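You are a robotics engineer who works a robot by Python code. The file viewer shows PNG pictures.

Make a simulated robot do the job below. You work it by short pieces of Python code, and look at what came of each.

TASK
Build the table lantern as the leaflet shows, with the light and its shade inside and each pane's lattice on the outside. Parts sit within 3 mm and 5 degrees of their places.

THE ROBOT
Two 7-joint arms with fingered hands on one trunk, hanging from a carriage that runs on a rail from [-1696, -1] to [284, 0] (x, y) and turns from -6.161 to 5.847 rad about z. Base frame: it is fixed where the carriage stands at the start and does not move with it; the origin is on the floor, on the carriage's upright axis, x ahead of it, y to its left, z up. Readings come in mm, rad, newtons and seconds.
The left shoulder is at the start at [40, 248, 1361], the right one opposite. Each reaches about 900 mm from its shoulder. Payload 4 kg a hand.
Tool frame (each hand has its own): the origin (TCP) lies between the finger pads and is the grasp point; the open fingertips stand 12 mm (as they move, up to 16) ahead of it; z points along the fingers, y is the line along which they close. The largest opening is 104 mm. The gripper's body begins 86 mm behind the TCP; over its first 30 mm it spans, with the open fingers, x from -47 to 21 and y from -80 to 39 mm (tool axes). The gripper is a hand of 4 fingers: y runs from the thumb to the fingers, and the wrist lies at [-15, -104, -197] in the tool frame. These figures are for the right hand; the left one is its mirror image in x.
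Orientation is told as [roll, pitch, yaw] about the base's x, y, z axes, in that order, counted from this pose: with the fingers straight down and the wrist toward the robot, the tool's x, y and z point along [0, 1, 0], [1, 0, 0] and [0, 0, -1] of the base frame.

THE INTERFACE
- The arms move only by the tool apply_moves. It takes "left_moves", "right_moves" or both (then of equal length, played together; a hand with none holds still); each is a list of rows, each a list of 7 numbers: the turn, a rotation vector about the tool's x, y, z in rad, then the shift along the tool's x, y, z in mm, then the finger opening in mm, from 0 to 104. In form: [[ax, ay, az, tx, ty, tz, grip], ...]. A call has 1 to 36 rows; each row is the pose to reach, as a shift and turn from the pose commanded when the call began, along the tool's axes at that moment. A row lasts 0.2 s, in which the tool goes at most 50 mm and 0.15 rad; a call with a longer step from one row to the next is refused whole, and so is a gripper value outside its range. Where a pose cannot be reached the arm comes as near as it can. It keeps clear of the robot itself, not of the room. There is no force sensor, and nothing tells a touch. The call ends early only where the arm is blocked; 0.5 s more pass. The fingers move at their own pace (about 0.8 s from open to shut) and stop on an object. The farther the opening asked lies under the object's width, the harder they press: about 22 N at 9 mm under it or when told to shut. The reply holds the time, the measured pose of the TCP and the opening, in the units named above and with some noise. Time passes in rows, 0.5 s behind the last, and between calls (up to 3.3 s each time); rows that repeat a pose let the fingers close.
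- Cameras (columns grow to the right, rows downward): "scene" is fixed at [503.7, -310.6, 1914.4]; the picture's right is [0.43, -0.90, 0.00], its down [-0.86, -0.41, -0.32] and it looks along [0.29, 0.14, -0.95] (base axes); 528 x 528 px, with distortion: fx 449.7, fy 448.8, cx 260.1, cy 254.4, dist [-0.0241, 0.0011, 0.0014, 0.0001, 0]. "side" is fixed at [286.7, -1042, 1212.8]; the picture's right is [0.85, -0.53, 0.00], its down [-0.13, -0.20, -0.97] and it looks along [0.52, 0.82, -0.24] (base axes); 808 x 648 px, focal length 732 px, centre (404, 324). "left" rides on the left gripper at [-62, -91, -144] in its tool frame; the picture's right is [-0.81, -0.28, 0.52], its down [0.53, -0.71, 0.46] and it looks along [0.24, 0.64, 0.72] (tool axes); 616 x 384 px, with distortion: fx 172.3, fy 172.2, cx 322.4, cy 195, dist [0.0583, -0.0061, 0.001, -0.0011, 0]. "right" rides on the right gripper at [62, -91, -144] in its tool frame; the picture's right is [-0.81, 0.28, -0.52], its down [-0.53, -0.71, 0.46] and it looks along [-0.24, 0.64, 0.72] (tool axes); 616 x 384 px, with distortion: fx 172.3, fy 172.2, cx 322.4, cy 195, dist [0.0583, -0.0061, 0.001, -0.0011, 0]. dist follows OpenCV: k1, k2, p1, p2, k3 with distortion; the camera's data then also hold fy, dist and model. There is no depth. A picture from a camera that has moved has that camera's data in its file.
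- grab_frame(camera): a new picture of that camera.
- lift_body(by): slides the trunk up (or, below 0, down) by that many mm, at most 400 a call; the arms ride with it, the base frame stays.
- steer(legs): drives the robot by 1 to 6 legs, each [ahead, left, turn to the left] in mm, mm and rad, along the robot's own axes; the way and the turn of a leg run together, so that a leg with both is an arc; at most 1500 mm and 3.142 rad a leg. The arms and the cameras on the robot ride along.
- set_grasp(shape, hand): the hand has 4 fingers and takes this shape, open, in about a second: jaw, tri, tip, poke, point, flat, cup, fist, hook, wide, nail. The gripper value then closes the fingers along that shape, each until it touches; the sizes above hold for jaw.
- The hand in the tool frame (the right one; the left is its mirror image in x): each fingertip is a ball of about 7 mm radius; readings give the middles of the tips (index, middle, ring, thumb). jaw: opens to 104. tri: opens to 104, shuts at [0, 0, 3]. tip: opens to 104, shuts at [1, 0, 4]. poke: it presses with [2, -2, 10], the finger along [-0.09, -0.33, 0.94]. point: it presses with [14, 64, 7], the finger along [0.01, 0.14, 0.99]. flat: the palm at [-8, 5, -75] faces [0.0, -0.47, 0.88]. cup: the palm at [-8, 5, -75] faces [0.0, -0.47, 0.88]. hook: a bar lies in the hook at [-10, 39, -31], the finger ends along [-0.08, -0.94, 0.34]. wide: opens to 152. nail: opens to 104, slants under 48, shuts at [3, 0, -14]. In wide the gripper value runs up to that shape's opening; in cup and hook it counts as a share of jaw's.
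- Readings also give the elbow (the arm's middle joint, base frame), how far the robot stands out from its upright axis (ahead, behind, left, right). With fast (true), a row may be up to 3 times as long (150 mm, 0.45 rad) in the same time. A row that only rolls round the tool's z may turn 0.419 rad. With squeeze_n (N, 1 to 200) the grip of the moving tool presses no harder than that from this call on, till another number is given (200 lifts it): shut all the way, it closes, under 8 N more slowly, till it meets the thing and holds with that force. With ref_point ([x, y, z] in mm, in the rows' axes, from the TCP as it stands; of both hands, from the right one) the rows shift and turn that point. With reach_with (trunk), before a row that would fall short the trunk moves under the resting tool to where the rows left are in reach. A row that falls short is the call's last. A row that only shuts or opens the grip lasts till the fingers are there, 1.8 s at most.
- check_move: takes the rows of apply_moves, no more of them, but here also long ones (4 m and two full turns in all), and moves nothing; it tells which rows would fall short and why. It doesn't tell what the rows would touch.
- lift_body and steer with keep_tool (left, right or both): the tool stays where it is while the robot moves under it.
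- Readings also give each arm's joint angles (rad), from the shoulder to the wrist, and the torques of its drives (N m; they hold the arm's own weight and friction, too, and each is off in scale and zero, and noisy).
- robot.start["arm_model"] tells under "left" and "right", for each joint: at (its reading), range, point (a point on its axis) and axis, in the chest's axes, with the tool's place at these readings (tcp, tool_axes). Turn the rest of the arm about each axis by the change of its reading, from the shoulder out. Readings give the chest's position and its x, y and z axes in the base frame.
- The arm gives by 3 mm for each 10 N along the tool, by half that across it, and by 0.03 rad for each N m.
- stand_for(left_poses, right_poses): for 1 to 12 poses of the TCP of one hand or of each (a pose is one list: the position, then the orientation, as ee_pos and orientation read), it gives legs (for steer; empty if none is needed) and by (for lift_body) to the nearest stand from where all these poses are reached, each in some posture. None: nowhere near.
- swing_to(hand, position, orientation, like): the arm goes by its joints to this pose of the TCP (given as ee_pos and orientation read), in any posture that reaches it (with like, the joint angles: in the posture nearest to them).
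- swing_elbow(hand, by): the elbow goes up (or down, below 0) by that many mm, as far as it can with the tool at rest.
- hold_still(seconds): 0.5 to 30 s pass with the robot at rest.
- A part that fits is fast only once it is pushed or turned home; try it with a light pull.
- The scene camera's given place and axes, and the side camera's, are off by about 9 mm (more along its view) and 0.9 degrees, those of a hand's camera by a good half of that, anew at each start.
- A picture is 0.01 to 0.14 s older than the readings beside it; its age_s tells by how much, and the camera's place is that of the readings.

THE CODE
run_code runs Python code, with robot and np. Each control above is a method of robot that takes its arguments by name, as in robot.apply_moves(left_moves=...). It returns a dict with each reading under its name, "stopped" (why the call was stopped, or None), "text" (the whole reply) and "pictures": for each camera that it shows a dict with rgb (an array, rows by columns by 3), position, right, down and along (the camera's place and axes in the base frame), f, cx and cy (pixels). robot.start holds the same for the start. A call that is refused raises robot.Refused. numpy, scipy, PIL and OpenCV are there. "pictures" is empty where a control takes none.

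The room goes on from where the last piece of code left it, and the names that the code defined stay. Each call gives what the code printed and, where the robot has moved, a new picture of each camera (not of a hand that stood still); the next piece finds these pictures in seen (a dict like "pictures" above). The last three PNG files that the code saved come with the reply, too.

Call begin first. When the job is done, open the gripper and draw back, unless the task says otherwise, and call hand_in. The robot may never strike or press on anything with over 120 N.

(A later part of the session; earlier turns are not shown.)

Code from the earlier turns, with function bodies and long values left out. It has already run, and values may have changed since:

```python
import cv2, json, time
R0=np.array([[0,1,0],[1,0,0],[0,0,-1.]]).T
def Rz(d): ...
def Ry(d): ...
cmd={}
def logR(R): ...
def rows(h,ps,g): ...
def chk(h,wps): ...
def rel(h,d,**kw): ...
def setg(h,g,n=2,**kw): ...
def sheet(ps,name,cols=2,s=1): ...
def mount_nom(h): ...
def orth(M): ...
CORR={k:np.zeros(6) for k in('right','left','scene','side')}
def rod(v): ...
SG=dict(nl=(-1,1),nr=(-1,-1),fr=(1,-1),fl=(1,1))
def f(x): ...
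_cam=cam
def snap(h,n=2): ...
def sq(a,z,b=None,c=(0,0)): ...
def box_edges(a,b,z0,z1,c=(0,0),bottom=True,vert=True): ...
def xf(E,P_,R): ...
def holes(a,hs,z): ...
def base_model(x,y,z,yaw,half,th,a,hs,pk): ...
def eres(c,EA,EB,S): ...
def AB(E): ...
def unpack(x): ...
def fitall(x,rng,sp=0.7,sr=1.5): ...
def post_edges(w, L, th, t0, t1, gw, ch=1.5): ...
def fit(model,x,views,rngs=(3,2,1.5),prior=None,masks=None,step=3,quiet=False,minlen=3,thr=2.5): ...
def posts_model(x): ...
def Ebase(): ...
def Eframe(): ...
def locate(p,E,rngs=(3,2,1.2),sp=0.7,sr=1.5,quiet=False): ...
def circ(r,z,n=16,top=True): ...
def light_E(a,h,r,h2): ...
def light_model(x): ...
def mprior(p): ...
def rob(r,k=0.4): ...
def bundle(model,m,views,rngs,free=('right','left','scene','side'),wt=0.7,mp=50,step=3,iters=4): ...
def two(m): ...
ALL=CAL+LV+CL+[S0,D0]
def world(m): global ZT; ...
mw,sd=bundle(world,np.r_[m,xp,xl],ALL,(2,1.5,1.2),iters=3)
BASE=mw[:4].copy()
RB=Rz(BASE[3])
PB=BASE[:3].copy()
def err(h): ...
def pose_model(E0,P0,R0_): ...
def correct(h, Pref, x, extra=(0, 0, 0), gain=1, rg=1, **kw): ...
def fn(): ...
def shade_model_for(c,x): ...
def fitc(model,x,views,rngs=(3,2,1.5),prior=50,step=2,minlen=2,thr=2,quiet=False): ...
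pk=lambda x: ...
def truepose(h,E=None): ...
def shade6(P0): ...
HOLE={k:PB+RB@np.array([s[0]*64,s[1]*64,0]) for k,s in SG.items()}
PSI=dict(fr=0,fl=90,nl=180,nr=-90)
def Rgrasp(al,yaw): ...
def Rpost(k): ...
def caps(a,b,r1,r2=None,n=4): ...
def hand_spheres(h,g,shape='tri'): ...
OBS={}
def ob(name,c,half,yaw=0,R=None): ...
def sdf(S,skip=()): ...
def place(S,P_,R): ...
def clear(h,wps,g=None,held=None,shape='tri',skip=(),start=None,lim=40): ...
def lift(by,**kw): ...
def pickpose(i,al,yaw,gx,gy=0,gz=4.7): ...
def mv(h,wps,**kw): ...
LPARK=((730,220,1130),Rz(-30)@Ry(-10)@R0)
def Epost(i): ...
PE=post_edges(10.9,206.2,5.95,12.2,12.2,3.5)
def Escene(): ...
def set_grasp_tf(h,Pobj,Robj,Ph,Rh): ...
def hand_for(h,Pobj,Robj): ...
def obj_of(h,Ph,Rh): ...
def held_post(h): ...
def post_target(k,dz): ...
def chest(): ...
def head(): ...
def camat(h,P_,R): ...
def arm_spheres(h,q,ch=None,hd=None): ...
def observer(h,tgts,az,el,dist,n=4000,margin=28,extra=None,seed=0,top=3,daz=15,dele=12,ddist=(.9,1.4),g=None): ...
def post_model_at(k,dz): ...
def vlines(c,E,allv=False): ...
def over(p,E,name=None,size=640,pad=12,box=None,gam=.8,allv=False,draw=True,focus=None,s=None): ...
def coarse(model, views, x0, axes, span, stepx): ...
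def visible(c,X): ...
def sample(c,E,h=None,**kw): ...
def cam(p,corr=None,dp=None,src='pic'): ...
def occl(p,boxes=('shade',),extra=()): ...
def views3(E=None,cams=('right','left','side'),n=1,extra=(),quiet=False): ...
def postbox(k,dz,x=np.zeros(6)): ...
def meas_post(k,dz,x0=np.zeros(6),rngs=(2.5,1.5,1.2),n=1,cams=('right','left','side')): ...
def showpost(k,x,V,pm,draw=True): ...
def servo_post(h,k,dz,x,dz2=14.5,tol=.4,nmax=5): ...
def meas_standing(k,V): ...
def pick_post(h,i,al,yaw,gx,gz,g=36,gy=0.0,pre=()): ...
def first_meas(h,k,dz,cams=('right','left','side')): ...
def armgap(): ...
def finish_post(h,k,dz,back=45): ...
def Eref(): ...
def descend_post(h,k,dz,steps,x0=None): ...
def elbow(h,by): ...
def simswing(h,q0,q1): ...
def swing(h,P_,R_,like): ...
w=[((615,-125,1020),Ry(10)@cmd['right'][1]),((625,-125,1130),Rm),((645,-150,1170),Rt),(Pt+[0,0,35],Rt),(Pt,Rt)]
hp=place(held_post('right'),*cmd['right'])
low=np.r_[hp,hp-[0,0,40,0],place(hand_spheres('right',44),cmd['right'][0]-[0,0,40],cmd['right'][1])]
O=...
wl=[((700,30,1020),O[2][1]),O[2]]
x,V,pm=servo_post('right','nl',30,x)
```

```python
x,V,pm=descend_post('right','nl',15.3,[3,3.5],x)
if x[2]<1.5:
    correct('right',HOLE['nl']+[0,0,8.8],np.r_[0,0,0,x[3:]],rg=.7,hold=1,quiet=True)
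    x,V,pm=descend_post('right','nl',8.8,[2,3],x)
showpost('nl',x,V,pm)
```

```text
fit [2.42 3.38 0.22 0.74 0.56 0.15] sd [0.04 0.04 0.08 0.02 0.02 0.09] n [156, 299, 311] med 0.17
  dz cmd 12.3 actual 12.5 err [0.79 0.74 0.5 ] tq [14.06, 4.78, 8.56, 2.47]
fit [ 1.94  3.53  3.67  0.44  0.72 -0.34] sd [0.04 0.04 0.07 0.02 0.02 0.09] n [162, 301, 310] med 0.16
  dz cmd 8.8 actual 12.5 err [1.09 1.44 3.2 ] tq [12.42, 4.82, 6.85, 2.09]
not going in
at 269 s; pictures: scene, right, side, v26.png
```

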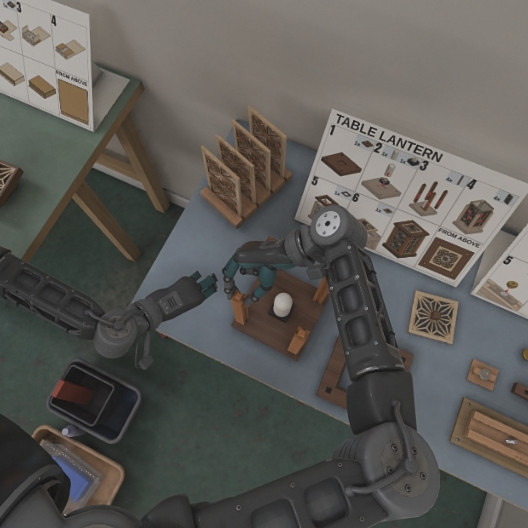

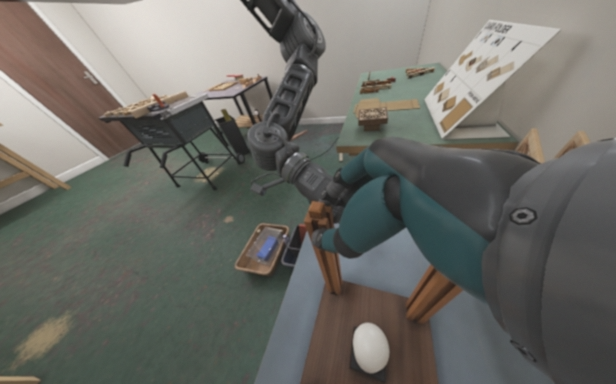

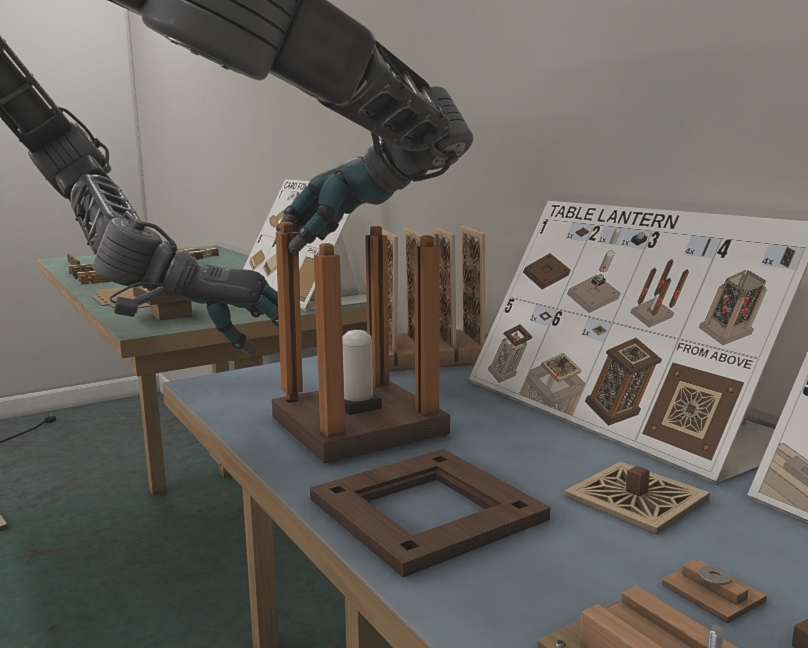

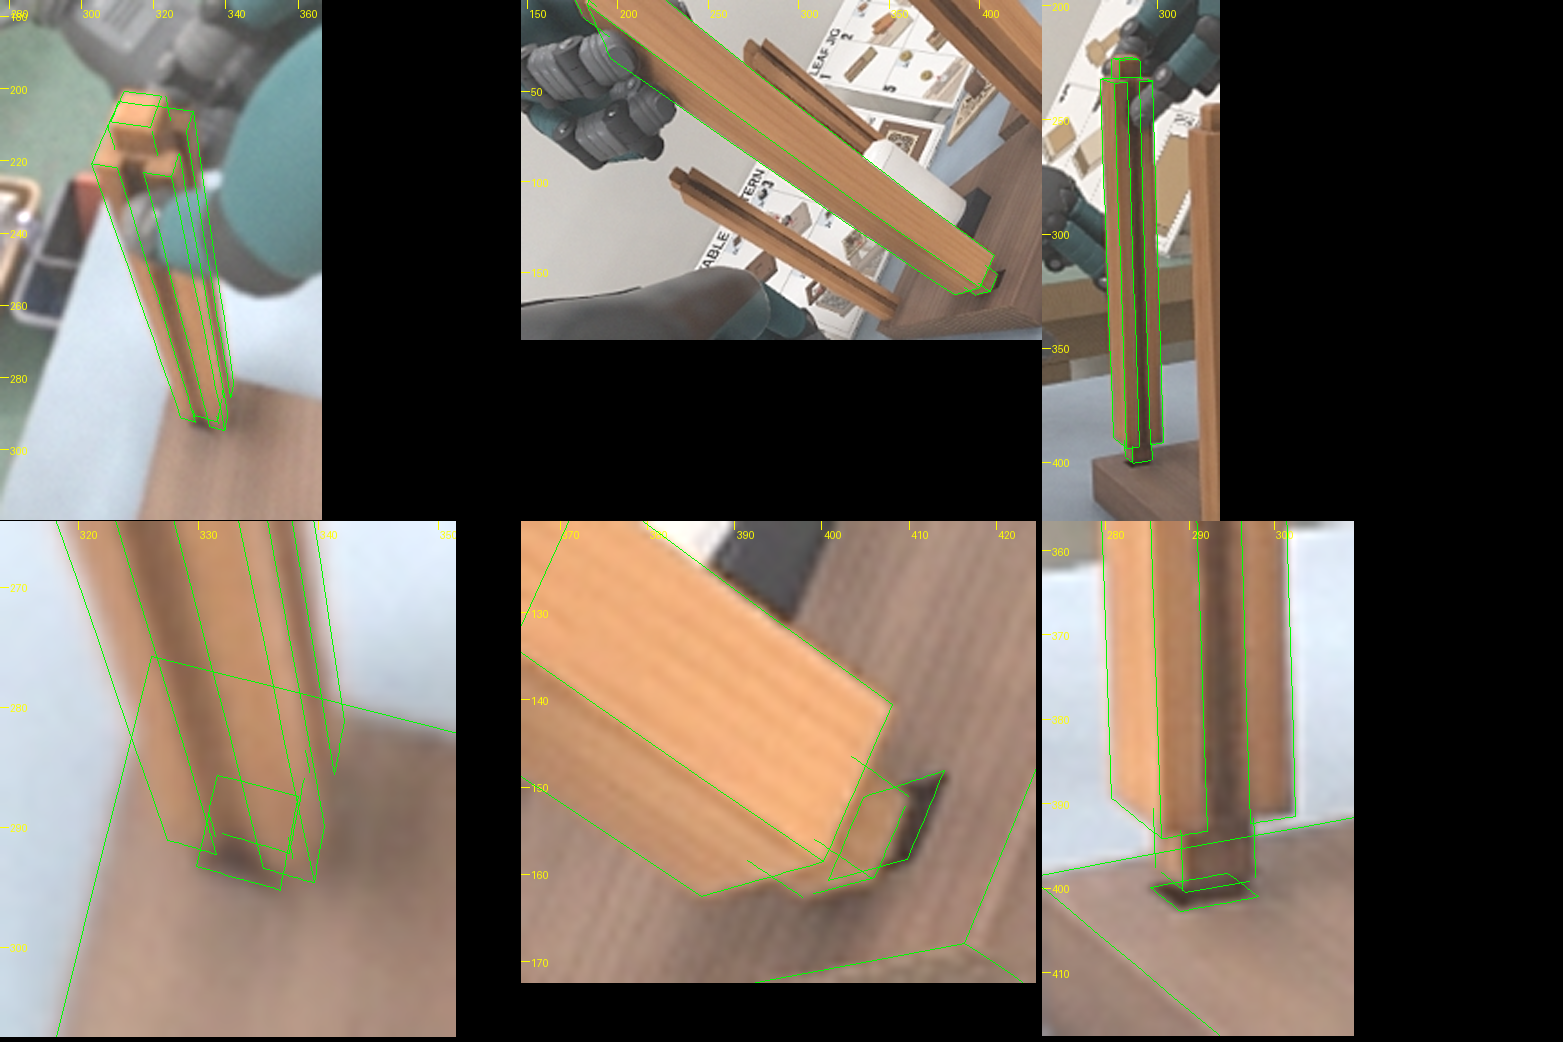

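```python
rel('right',[0,0,5.5],v=2,hold=1,quiet=True)
def creep_post(h,k,x,dz,stop=9.5,nmax=16,tol=.6):
    for i in range(nmax):
        x0=x.copy(); x0[2]=0
        x,V,pm=meas_post(k,dz,x0,rngs=(3,2,1.5,1.2)); z=dz+x[2]; lat=np.abs(x[:2]).max(); print('   z',round(z,1))
        if z<stop: return x,V,pm,z
        if lat>tol and z>11.3:
            up=max(0,13.3-z); rel(h,[-.75*x[0],-.75*x[1],up],hold=1,quiet=True); dz=z+up; x[:2]*=.25
        else:
            s=1.3; rel(h,[-.4*x[0]*(z>11.3),-.4*x[1]*(z>11.3),-s],hold=1,quiet=True); dz=z-s
    return x,V,pm,z
x,V,pm,z=creep_post('right','nl',x,14.3); showpost('nl',x,V,pm)
```

```text
fit [-0.21  8.15  0.62  2.3   1.    2.67] sd [0.04 0.07 0.11 0.03 0.02 0.14] n [98, 201, 310] med 0.21
   z 14.9
fit [-1.81 -2.73 -0.24  0.75  1.81  1.82] sd [0.04 0.04 0.07 0.02 0.02 0.09] n [153, 287, 308] med 0.19
   z 14.7
fit [-1.08 -0.88  0.47  0.69  1.81  2.07] sd [0.04 0.04 0.07 0.02 0.02 0.09] n [156, 292, 306] med 0.17
   z 15.1
fit [-0.59 -0.34 -0.37  0.7   1.88  1.87] sd [0.04 0.04 0.07 0.02 0.02 0.09] n [151, 294, 307] med 0.17
   z 14.8
fit [-0.5  -0.31 -0.76  0.69  1.85  1.89] sd [0.04 0.04 0.08 0.02 0.02 0.09] n [152, 295, 300] med 0.18
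   z 12.7
fit [ 0.41 -0.13  0.06  0.6   1.81  1.96] sd [0.04 0.04 0.07 0.02 0.02 0.09] n [150, 297, 314] med 0.18
   z 11.5
fit [ 0.18 -0.48  0.51  0.87  1.71  0.91] sd [0.04 0.04 0.08 0.02 0.02 0.09] n [143, 290, 309] med 0.17
   z 10.7
fit [ 0.23 -0.4  -0.1   0.7   1.94  0.9 ] sd [0.04 0.04 0.08 0.02 0.02 0.09] n [150, 291, 310] med 0.17
   z 9.3
at 274 s; pictures: scene, right, side, v27.png
```

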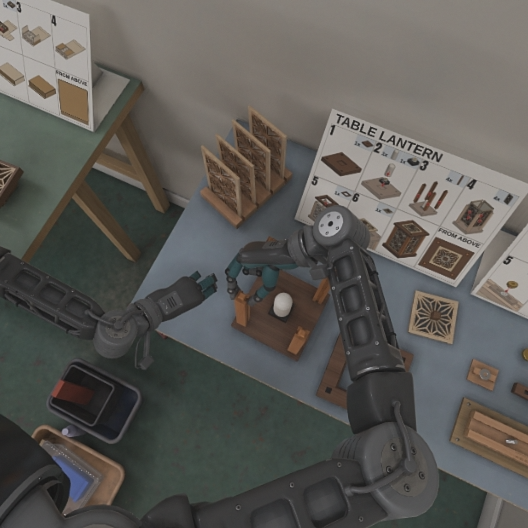

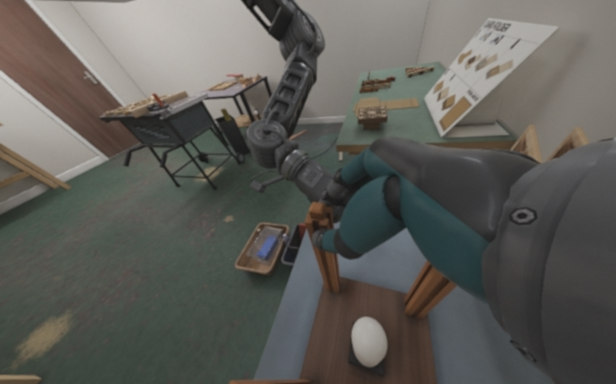

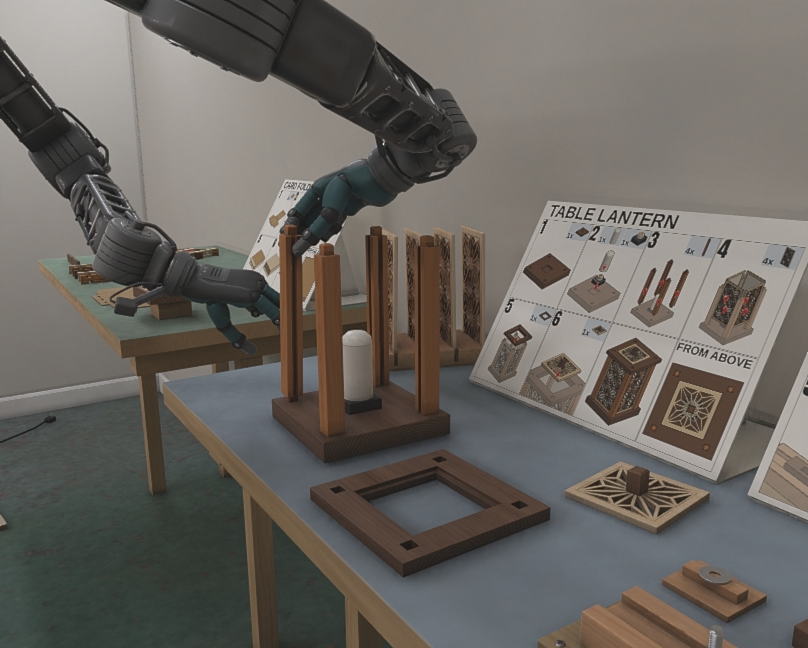

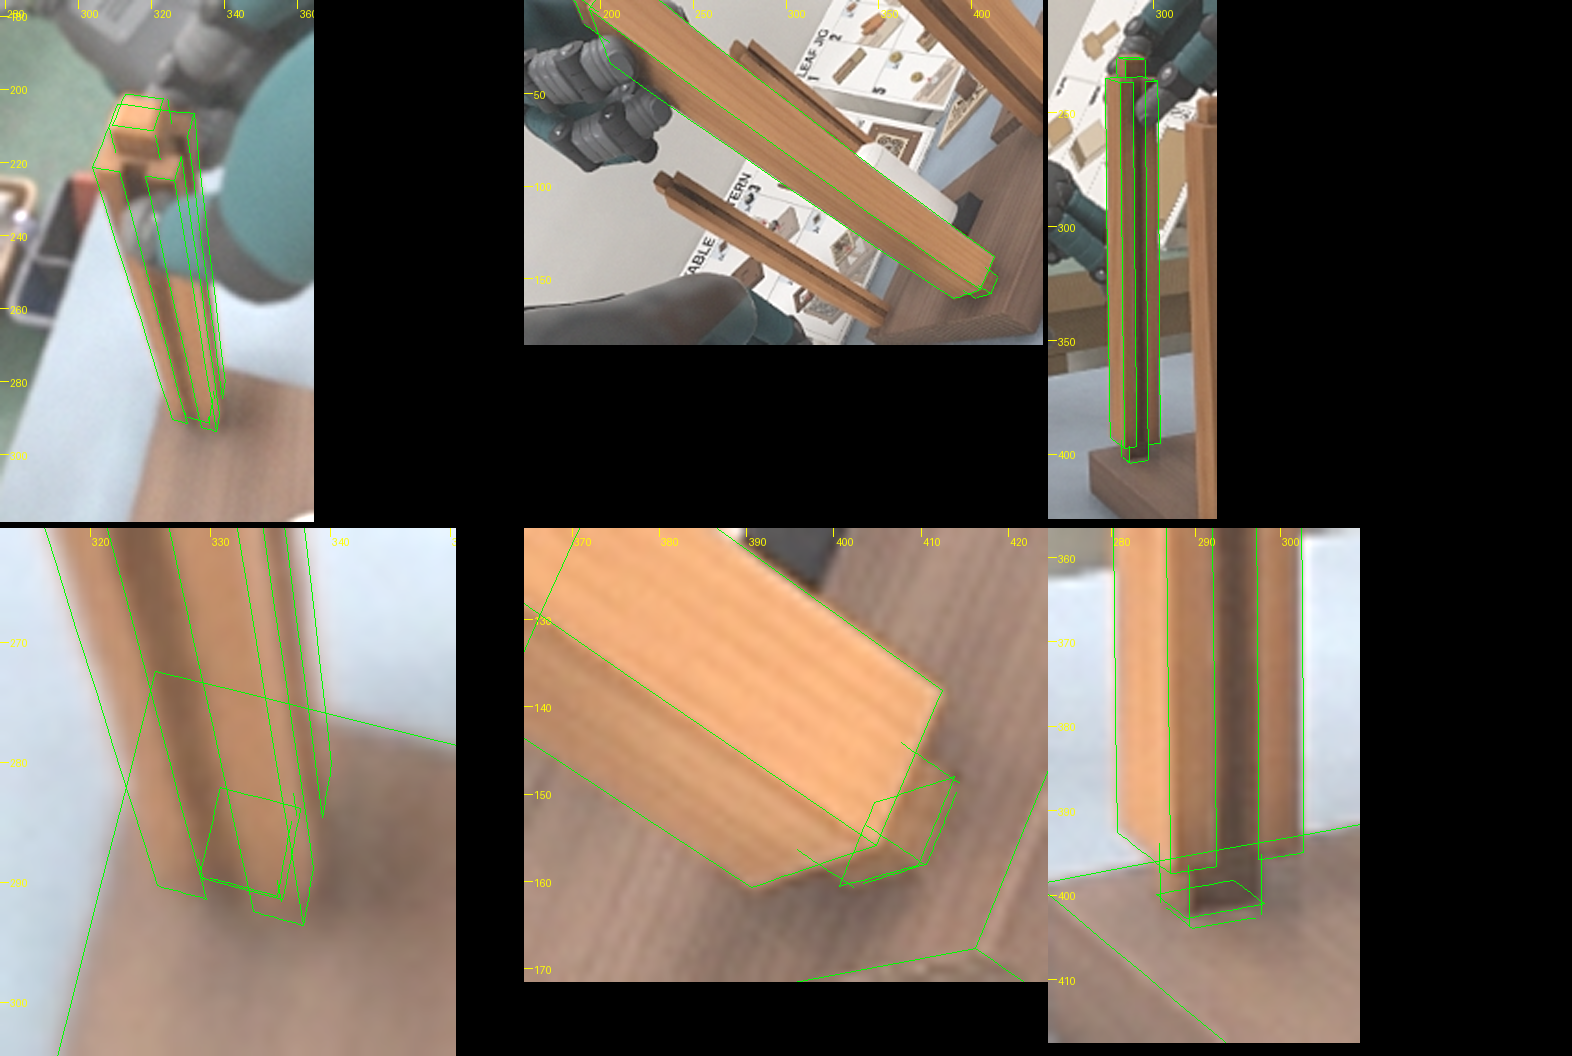

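```python
correct('right',HOLE['nl']+[0,0,9.3],np.r_[0,0,0,x[3:]],extra=(0,0,-1),rg=.7,w=.008,hold=1,quiet=True)
x[3:]*=.3
x,V,pm=descend_post('right','nl',8.3,[2],x)
correct('right',HOLE['nl']+[0,0,6.3],np.r_[0,0,0,x[3:]],rg=.7,w=.008,hold=1,quiet=True); x[3:]*=.3
x,V,pm=descend_post('right','nl',6.3,[3],x)
showpost('nl',x,V,pm)
```

```text
fit [-0.   -0.31  0.57  0.13  0.48  0.59] sd [0.04 0.04 0.08 0.02 0.02 0.09] n [155, 294, 311] med 0.17
  dz cmd 6.3 actual 6.9 err [-0.33  1.4   0.74] tq [13.99, 4.5, 8.54, 2.58]
fit [ 0.01 -0.02  0.23  0.05  0.37  0.25] sd [0.04 0.04 0.08 0.02 0.02 0.09] n [155, 294, 304] med 0.17
  dz cmd 3.3 actual 3.5 err [1.2  0.65 0.99] tq [13.77, 4.27, 8.5, 2.64]
at 277 s; pictures: scene, right, side, v28.png
```

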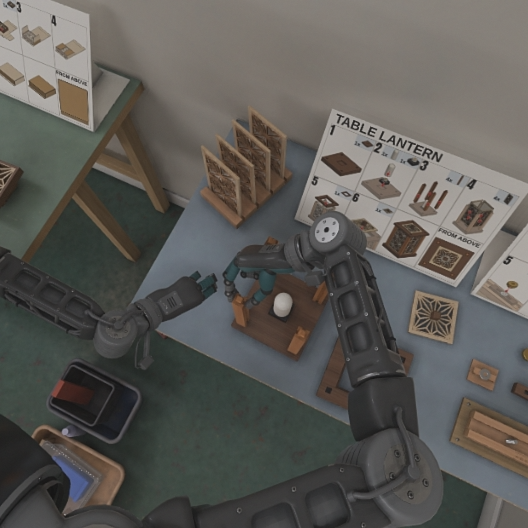

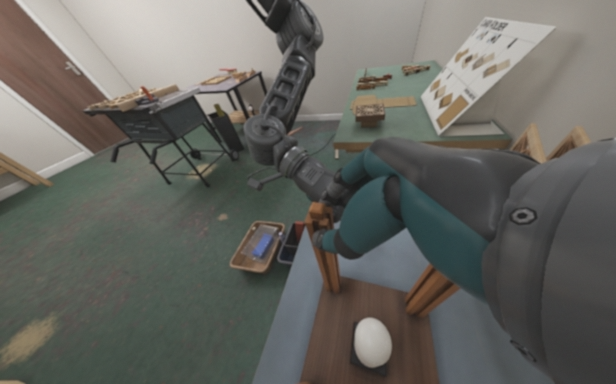

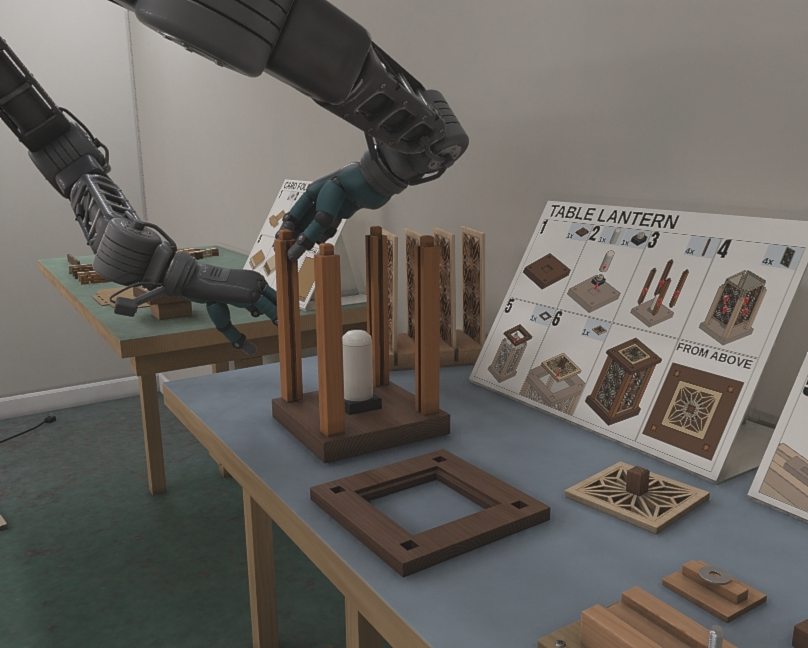

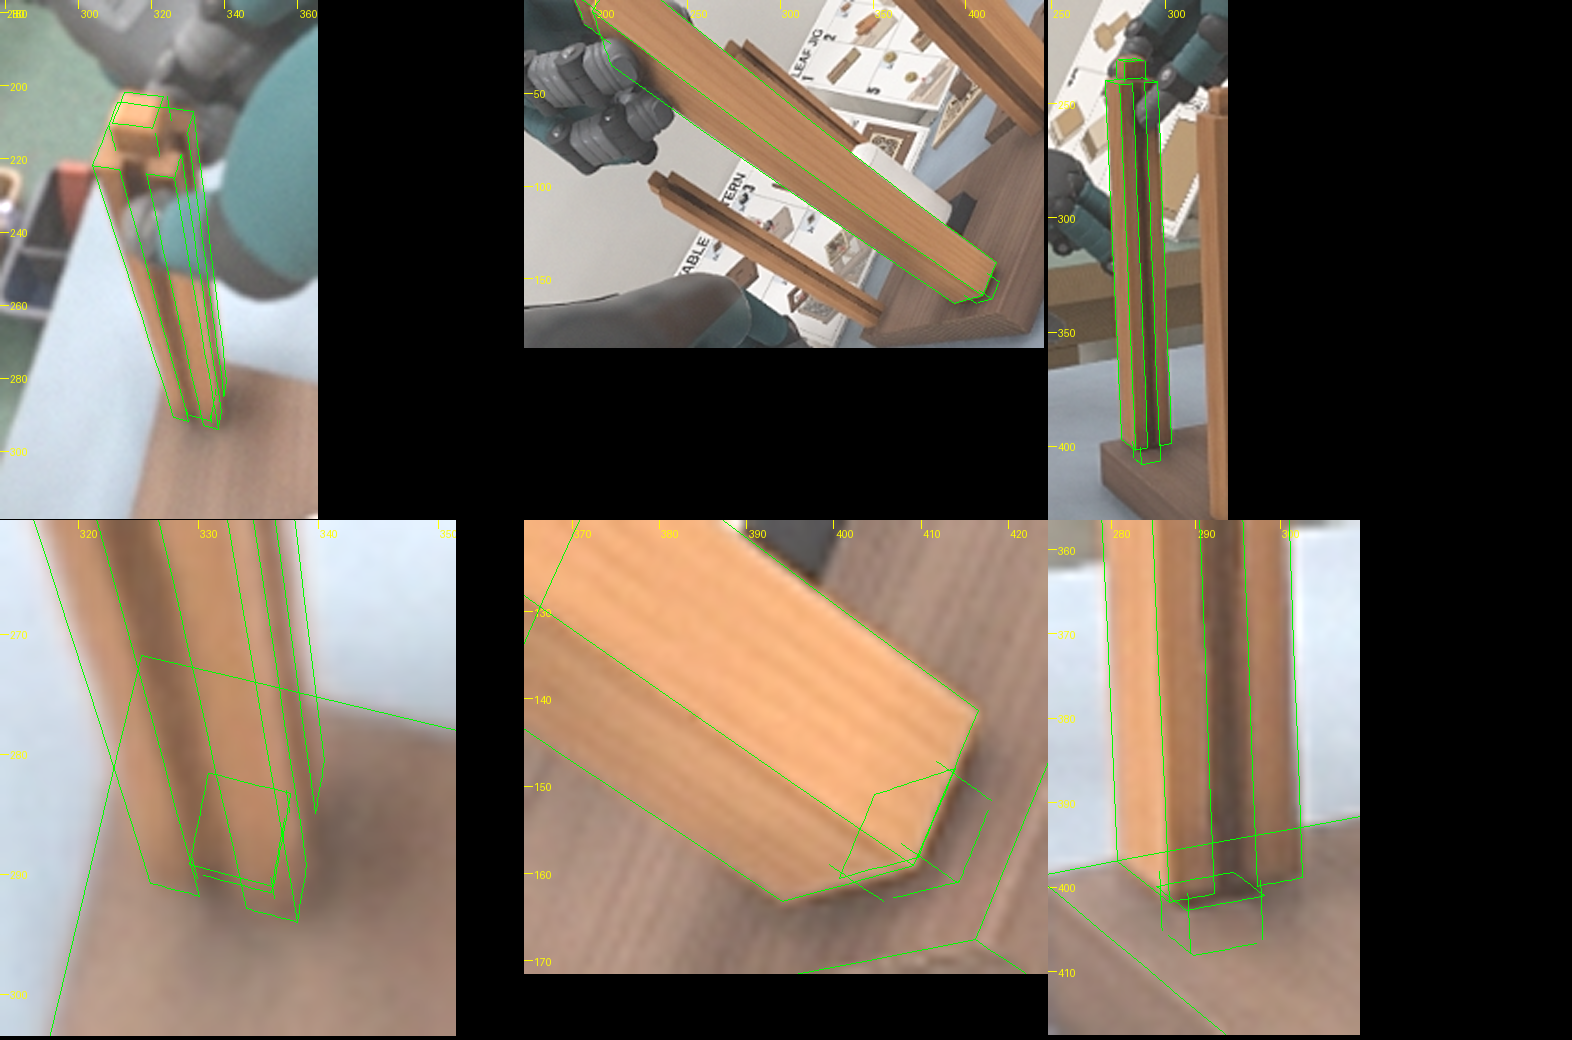

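```python
rel('right',[-0.8,0,0],quiet=True)
x,V=finish_post('right','nl',3.3)
for k in('fl','fr','nr'): meas_standing(k,V)
```

```text
fit [-0.05 -0.1   0.79  0.19  0.05  0.15] sd [0.04 0.04 0.07 0.02 0.02 0.09] n [147, 291, 299] med 0.16
  dz cmd 0.0 actual 0.8 err [-0.7  -0.25  0.39] tq [13.78, 4.66, 7.96, 2.42]
fit [-0.03 -0.1   0.99  0.11  0.34 -0.53] sd [0.04 0.04 0.07 0.02 0.02 0.09] n [160, 301, 308] med 0.16
  dz cmd -2.5 actual 1.0 err [2.6  0.75 1.29] tq [11.8, 4.68, 6.73, 1.54]
fit [-0.07 -0.14  1.05  0.08  0.46 -0.81] sd [0.04 0.04 0.07 0.02 0.02 0.09] n [158, 297, 306] med 0.17
  dz cmd -4.5 actual 1.1 err [ 1.8  -0.85  3.79] tq [10.53, 5.32, 5.47, 1.44]
right at [ 651.1  -203.95 1079.81] err [-0.5  -1.15 -0.31] [ 0.1   0.23 -0.06] open 44.3 q [ 0.91  0.9  -1.26  1.5   2.12 -1.45 -0.87]
clear: [(('hand', 'P_nl'), (9.7, [662.0, -205.0, 1094.0])), (('hand', 'P_fl'), (21.4, [657.0, -204.0, 1087.0]))]
right at [ 689.09 -207.39 1176.12] err [ 1.51 -0.11 -0.72] [ 0.1   0.23 -0.06] open 44.3 q [ 1.06  0.89 -1.21  1.48  2.19 -1.59 -0.74]
true-cmd [ 0.34  0.16 -0.42] [ 1.54  4.82 -3.11] meas-cmd [ 0.89 -0.18 -0.15] n 68 med 0.12
true-cmd [-4.46 -2.48 -3.55] [-6.05  0.54  3.57] meas-cmd [-3.2  -3.4  -3.26] n 273 med 0.15
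nl fit [-0.1  -0.19  0.89 -0.16  0.08 -0.62] sd [0.04 0.04 0.07 0.02 0.02 0.09] n [101, 316, 320] med 0.17
fl fit [-0.04  0.15  1.59 -0.06  0.14 -0.27] sd [0.06 0.07 0.14 0.03 0.03 0.17] n [91, 255, 320] med 0.12
fr fit [ 0.15 -0.25  0.7  -0.13  0.18 -0.98] sd [0.12 0.17 0.14 0.06 0.04 0.2 ] n [0, 86, 329] med 0.12
nr fit [-0.47 -0.77  0.62 -0.15  0.1   0.43] sd [0.03 0.06 0.09 0.03 0.02 0.09] n [24, 211, 228] med 0.12
at 285 s; pictures: scene, right, side
```

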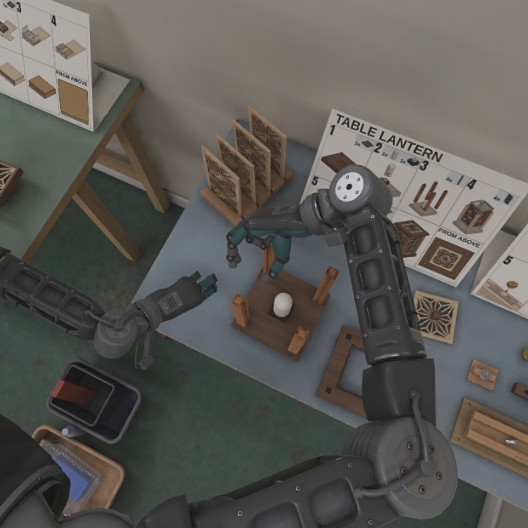

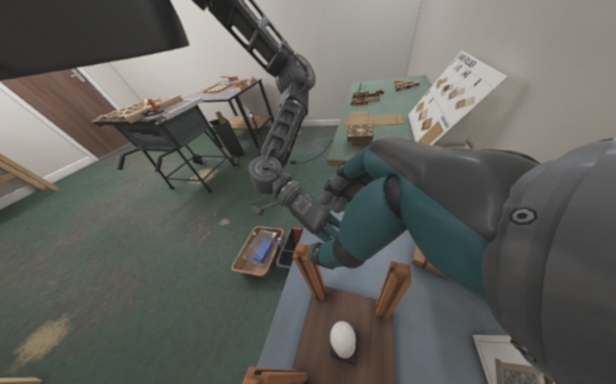

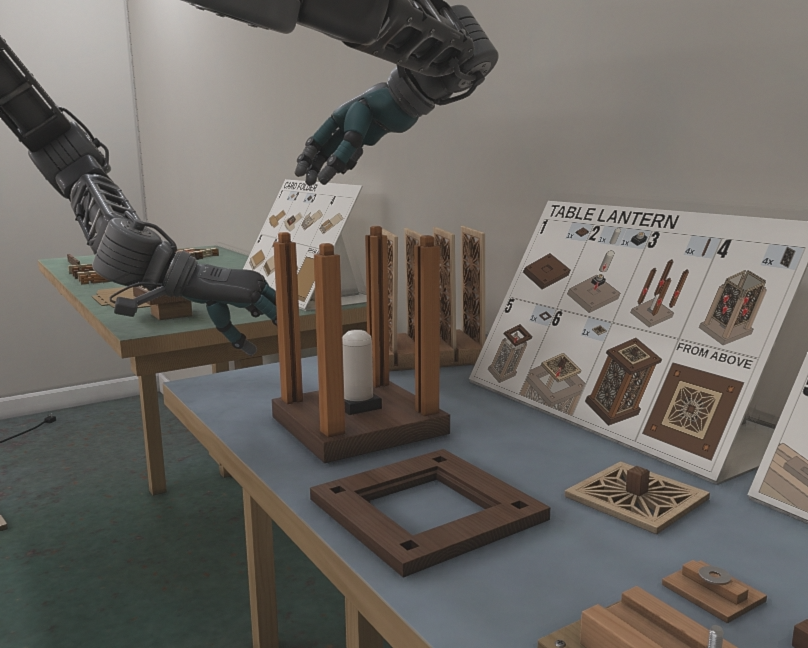

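```python
RV=[]
def look(h,wps,n=2,**kw):
    clear(h,wps); mv(h,wps,hold=2,**kw); p=occl(snap(h,n)); RV.append(p); return p
look('left',[((700,0,1020),cmd['left'][1]),((800,90,1080),Rz(-30)@Ry(-25)@R0)])
look('left',[((930,110,1120),Rz(-75)@Ry(-15)@R0)])
look('left',[((960,80,1150),Rz(-100)@R0)])
look('left',[((850,120,1200),Rz(-50)@R0),((760,-60,1180),Rz(-45)@Ry(-10)@R0)])
mv('left',[LPARK])
look('right',[((760,-230,1200),Rz(80)@R0)])
look('right',[((800,-270,1160),Rz(45)@Ry(-10)@R0)])
look('right',[((930,-160,1170),Rz(20)@R0)])
look('right',[((790,-340,1170),Rz(0)@R0)])
armgap()
RV.append(occl(snap('side',4))); RV.append(occl(snap('scene',4)))
sheet(RV[:8],fn())
```

```text
clear: []
left at [ 800.   90. 1080.] err [-4.3 -2.7 -5.3] [-0.3  -0.    0.08] open 43.8 q [ 0.93  0.89 -1.52  1.96 -0.07 -0.61  1.31]
clear: []
left at [ 930.  110. 1120.] err [-3.9 -1.9 -5. ] [-0.32  0.03 -0.03] open 43.8 q [ 1.69  0.36 -2.48  0.99  0.31  0.75  1.34]
clear: []
left hand would fall short: row 2 (row 2: the arm is stretched; short by 14.0 mm and 0.14 rad; no clear posture reaches the last pose from here; it does with the tool turned by [0.297, -0.436, 0.0] rad about the base axes; with reach_with the robot looks for a place from which the rows are in reach)
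left fingertips at the last pose, as now bent (base frame): [[943.0, 52.0, 1143.0], [959.0, 49.0, 1143.0], [982.0, 81.0, 1203.0], [962.0, 108.0, 1144.0]]
Traceback (most recent call last):
  File "code70", line 7, in <module>
    look('left',[((960,80,1150),Rz(-100)@R0)])
    ~~~~^^^^^^^^^^^^^^^^^^^^^^^^^^^^^^^^^^^^^^
  File "code70", line 4, in look
    clear(h,wps); mv(h,wps,hold=2,**kw); p=occl(snap(h,n)); RV.append(p); return p
                  ~~^^^^^^^^^^^^^^^^^^^
  File "code34", line 4, in mv
    if not t.startswith('every row'): print(t); raise RuntimeError('not in reach')
                                                ^^^^^^^^^^^^^^^^^^^^^^^^^^^^^^^^^^
RuntimeError: not in reach
at 289 s; pictures: scene, left, side
```

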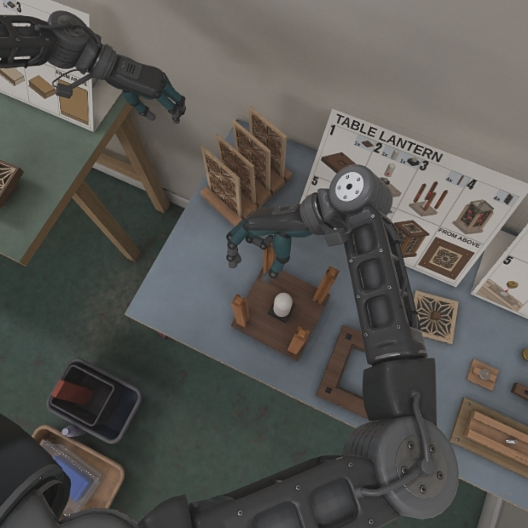

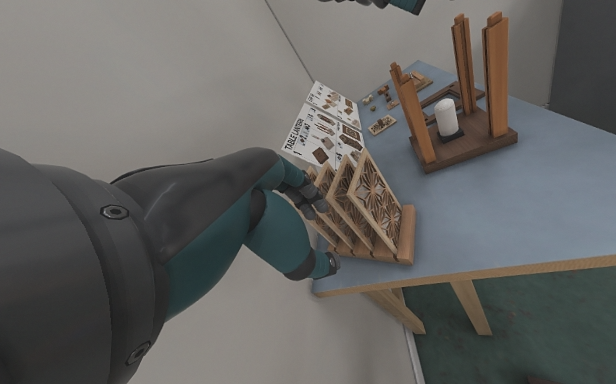

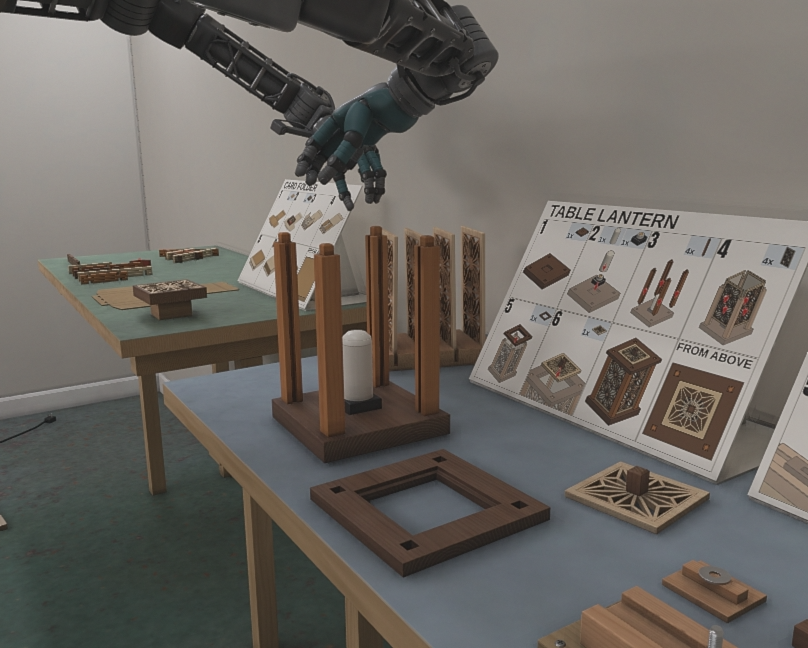

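```python
mv('left',[LPARK])
look('right',[((760,-230,1200),Rz(80)@R0)])
look('right',[((800,-270,1160),Rz(45)@Ry(-10)@R0)])
look('right',[((930,-160,1170),Rz(20)@R0)])
look('right',[((790,-340,1170),Rz(0)@R0)])
look('right',[((760,-460,1150),Rz(35)@Ry(-15)@R0)])
look('left',[((760,-80,1170),Rz(-45)@Ry(-10)@R0)])
armgap()
RV.append(occl(snap('side',4))); RV.append(occl(snap('scene',4)))
sheet(RV[:8],fn())
```

```text
left at [ 730.  220. 1130.] err [-4.9 -2.7 -4.6] [-0.19  0.01 -0.11] open 43.8 q [ 1.94  1.23 -2.44  2.25  0.48 -0.48  1.14]
clear: []
right at [ 760. -230. 1200.] err [-1.7 -0.9 -1.3] [ 0.08 -0.19  0.21] open 44.3 q [ 1.09  1.1  -1.11  1.81  1.83 -1.18 -0.83]
clear: []
right at [ 800. -270. 1160.] err [-0.6 -0.1 -0.2] [ 0.26 -0.02  0.29] open 44.3 q [ 0.94  1.26 -1.15  1.89  1.58 -0.65 -0.32]
clear: []
right at [ 930. -160. 1170.] err [-3.6  0.5  2. ] [-0.11 -0.04 -0.12] open 44.3 q [ 1.2   0.67 -1.24  1.49  0.99 -1.04  0.47]
clear: []
right at [ 790. -340. 1170.] err [1.8 2.1 3.1] [ 0.11 -0.06  0.06] open 44.3 q [ 1.01  1.32 -1.17  2.04  0.92 -1.03  0.85]
clear: []
right at [ 760. -460. 1150.] err [0.7 0.1 1.8] [ 0.09 -0.23 -0.18] open 44.3 q [ 0.9   1.62 -1.28  1.75  2.4  -0.49 -1.1 ]
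clear: []
left at [ 760.  -80. 1170.] err [-5.  -4.6 -1.9] [-0.14  0.18 -0.07] open 43.8 q [ 1.69  0.4  -1.96  1.9   0.75 -0.7   1.21]
arm gap 307.0 arms to things [(279, 'P_nl'), (258, 'P_nr')]
at 302 s; pictures: scene, right, left, side, v29.png
```

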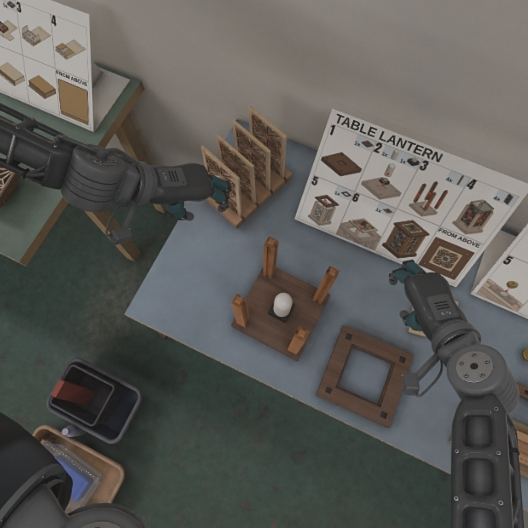

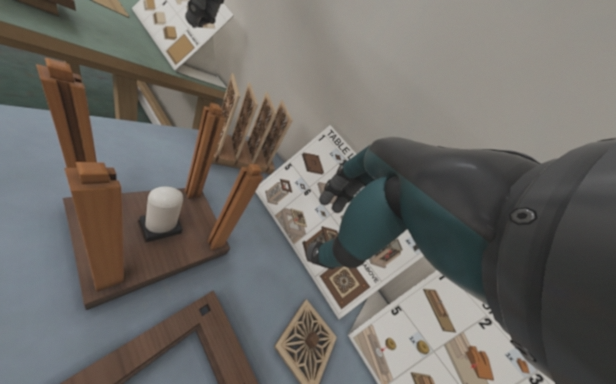

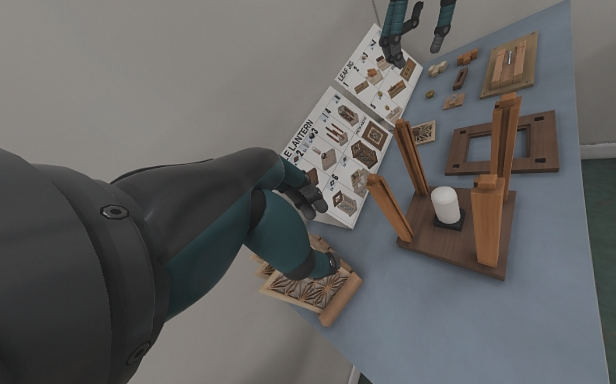

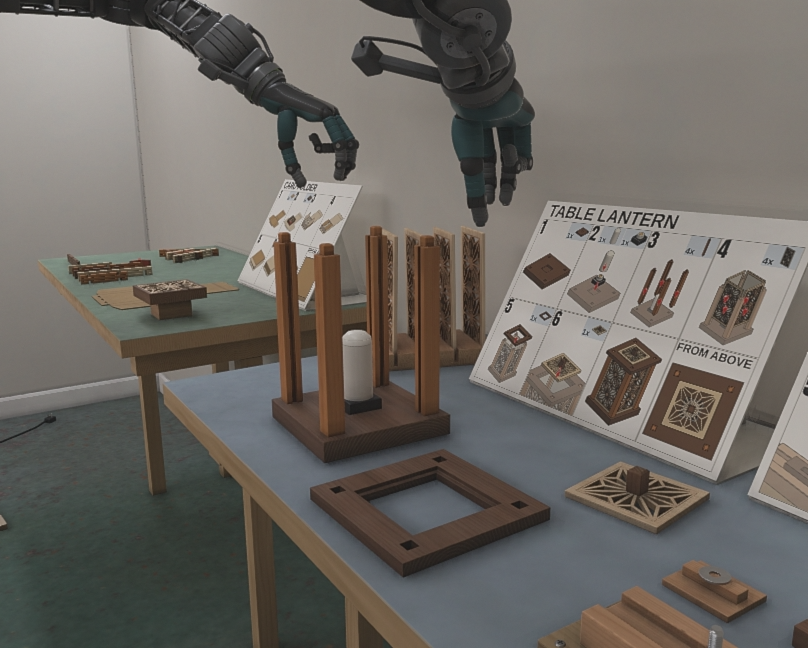

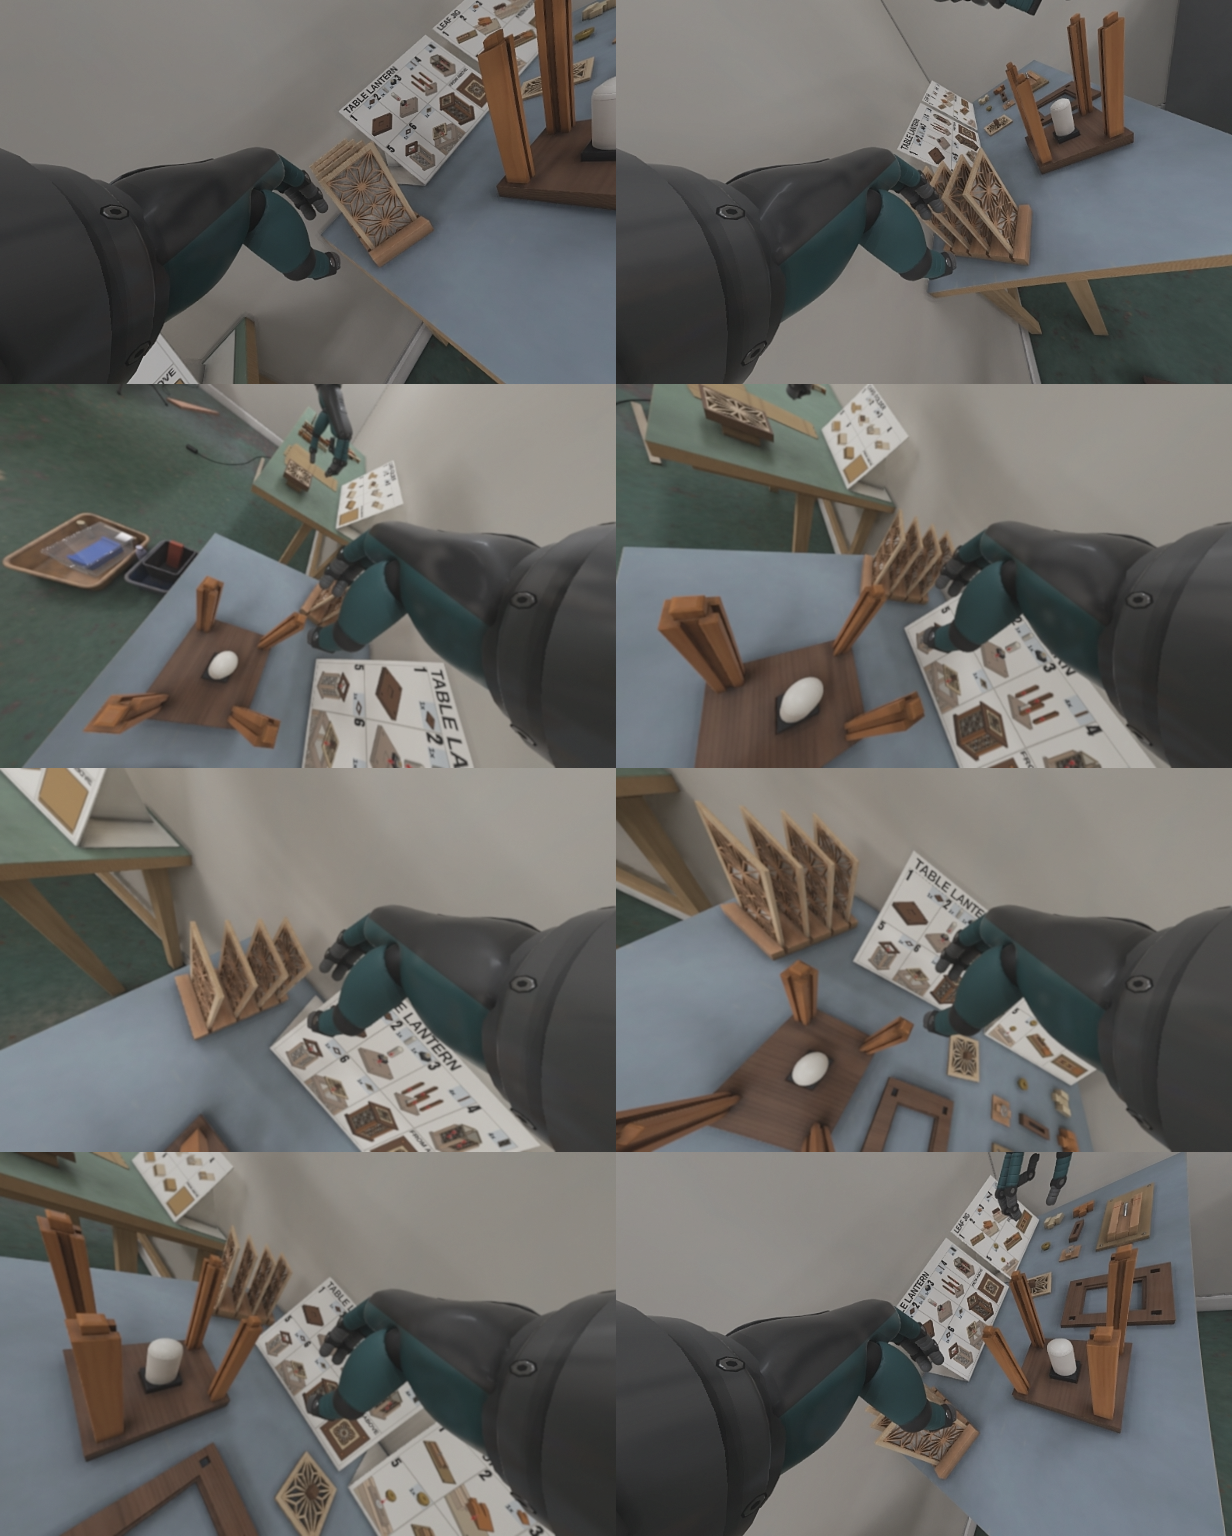

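```python
KS=['nl','nr','fr','fl']
def stand_E(k,y,pe,L,PB_=None,yawb=None):
    PB_=PB if PB_ is None else PB_; yawb=BASE[3] if yawb is None else yawb; s=SG[k]
    R=rod(np.radians([y[2],y[3],y[4]])); foot=PB_+Rz(yawb)@np.array([s[0]*64,s[1]*64,0])+[y[0],y[1],0]
    return xf(pe,foot+R@[0,0,L/2],R@Rz(yawb+PSI[k]+180)@Ry(90))
NB=len(two(mw)); NP=len(PE)
def post_edges_std(w,L,th,t,gw):
    E=post_edges(w,L,th,t,t,gw)
    return [e for e in E if max(e[0][0],e[1][0])<L/2+.5]
def world2(m):
    pe=post_edges_std(*m[17:22]); E=two(m)
    for i,k in enumerate(KS): E+=stand_E(k,m[22+5*i:27+5*i],pe,m[18],m[:3],m[3])
    return E
_sample2=sample
def sample(c,E,h=None,**kw):
    if 'nuse' in c: E=E[:c['nuse']]
    return _sample2(c,E,h,**kw)
def cam(p,corr=None,dp=None,src='pic'):
    c=_cam(p,corr,dp,src)
    for k in('osph','obox','nuse'):
        if k in p: c[k]=p[k]
    return c
for p in ALL: p['nuse']=NB
for p in RV: p['obox']=[OBS['shade']]+[(HOLE[k]+[0,0,103],RB,np.array([9.5,9.5,102.])) for k in KS]
m2=np.r_[mw[:17],10.9,207,5.95,12.2,3.5,np.zeros(20)]; m2[5]=27.0
mp=np.r_[np.ones(17)*5,np.ones(5)*3,np.tile([.4,.4,.1,.1,2],4)]
t=time.time(); m2,sd=bundle(world2,m2,ALL+RV,(3,2,1.5,1.2),iters=2,mp=mp); print(time.time()-t)
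print(m2[:17],m2[17:22],'\n',m2[22:].reshape(4,5),CORR); print(np.array([p['dp']-mprior(p) for p in RV[:8]]))
for p in ALL: p.pop('nuse')
E=world2(m2); sheet([over(RV[i],E[:28]+E[NB:],size=700) for i in(3,6,7,8)],fn())
```

```text
med [0.15 0.1  0.11 0.12 0.1  0.12 0.19 0.15 0.13 0.15 0.15 0.15 0.11 0.1  0.19 0.1  0.1  0.11 0.13 0.09 0.15 0.24 0.18 0.13 0.23 0.22 0.21 0.17 0.2  0.17 0.12
 0.16 0.21]
17.436923503875732
[ 706.18 -269.71  888.43   -2.49   84.86   26.16   64.04    6.38   22.88  655.89 -499.6    12.61    1.67   84.92   63.89    6.28   52.31] [ 10.79 207.2    6.64  11.48   3.37] 
 [[ 0.1  -0.13 -0.04  0.07 -0.23]
 [ 0.19  0.36  0.01 -0.04  0.91]
 [ 0.2   0.24 -0.05  0.06 -0.33]
 [-0.18  0.05 -0.06  0.07  0.01]] {'right': array([ -1.51,   0.18,   3.64, -12.6 ,  -5.95,   2.09]), 'left': array([ 1.26,  3.97,  0.66,  4.29,  6.58, -5.3 ]), 'scene': array([ -2.81,  -4.34, -13.67,  -4.02,   0.87,   1.96]), 'side': array([ 0.84, -3.89, -0.84,  2.08,  2.39,  9.44])}
[[ 0.4   0.11  0.11  0.31 -1.87  1.89]
 [ 0.02 -0.17 -0.39 -0.6  -1.57 -0.32]
 [ 0.78  0.17  0.13  1.16  0.3   0.08]
 [-0.07 -0.56  0.28  1.35  1.26 -0.01]
 [ 0.08  0.02 -0.02 -0.26 -0.41  0.33]
 [-0.1   0.83 -0.38 -0.4  -0.59  0.22]
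 [-0.18 -0.22  0.26 -1.08 -0.05  0.47]
 [ 0.46 -0.14  0.4  -0.01 -0.81  1.06]]
at 302 s; pictures: v30.png
```

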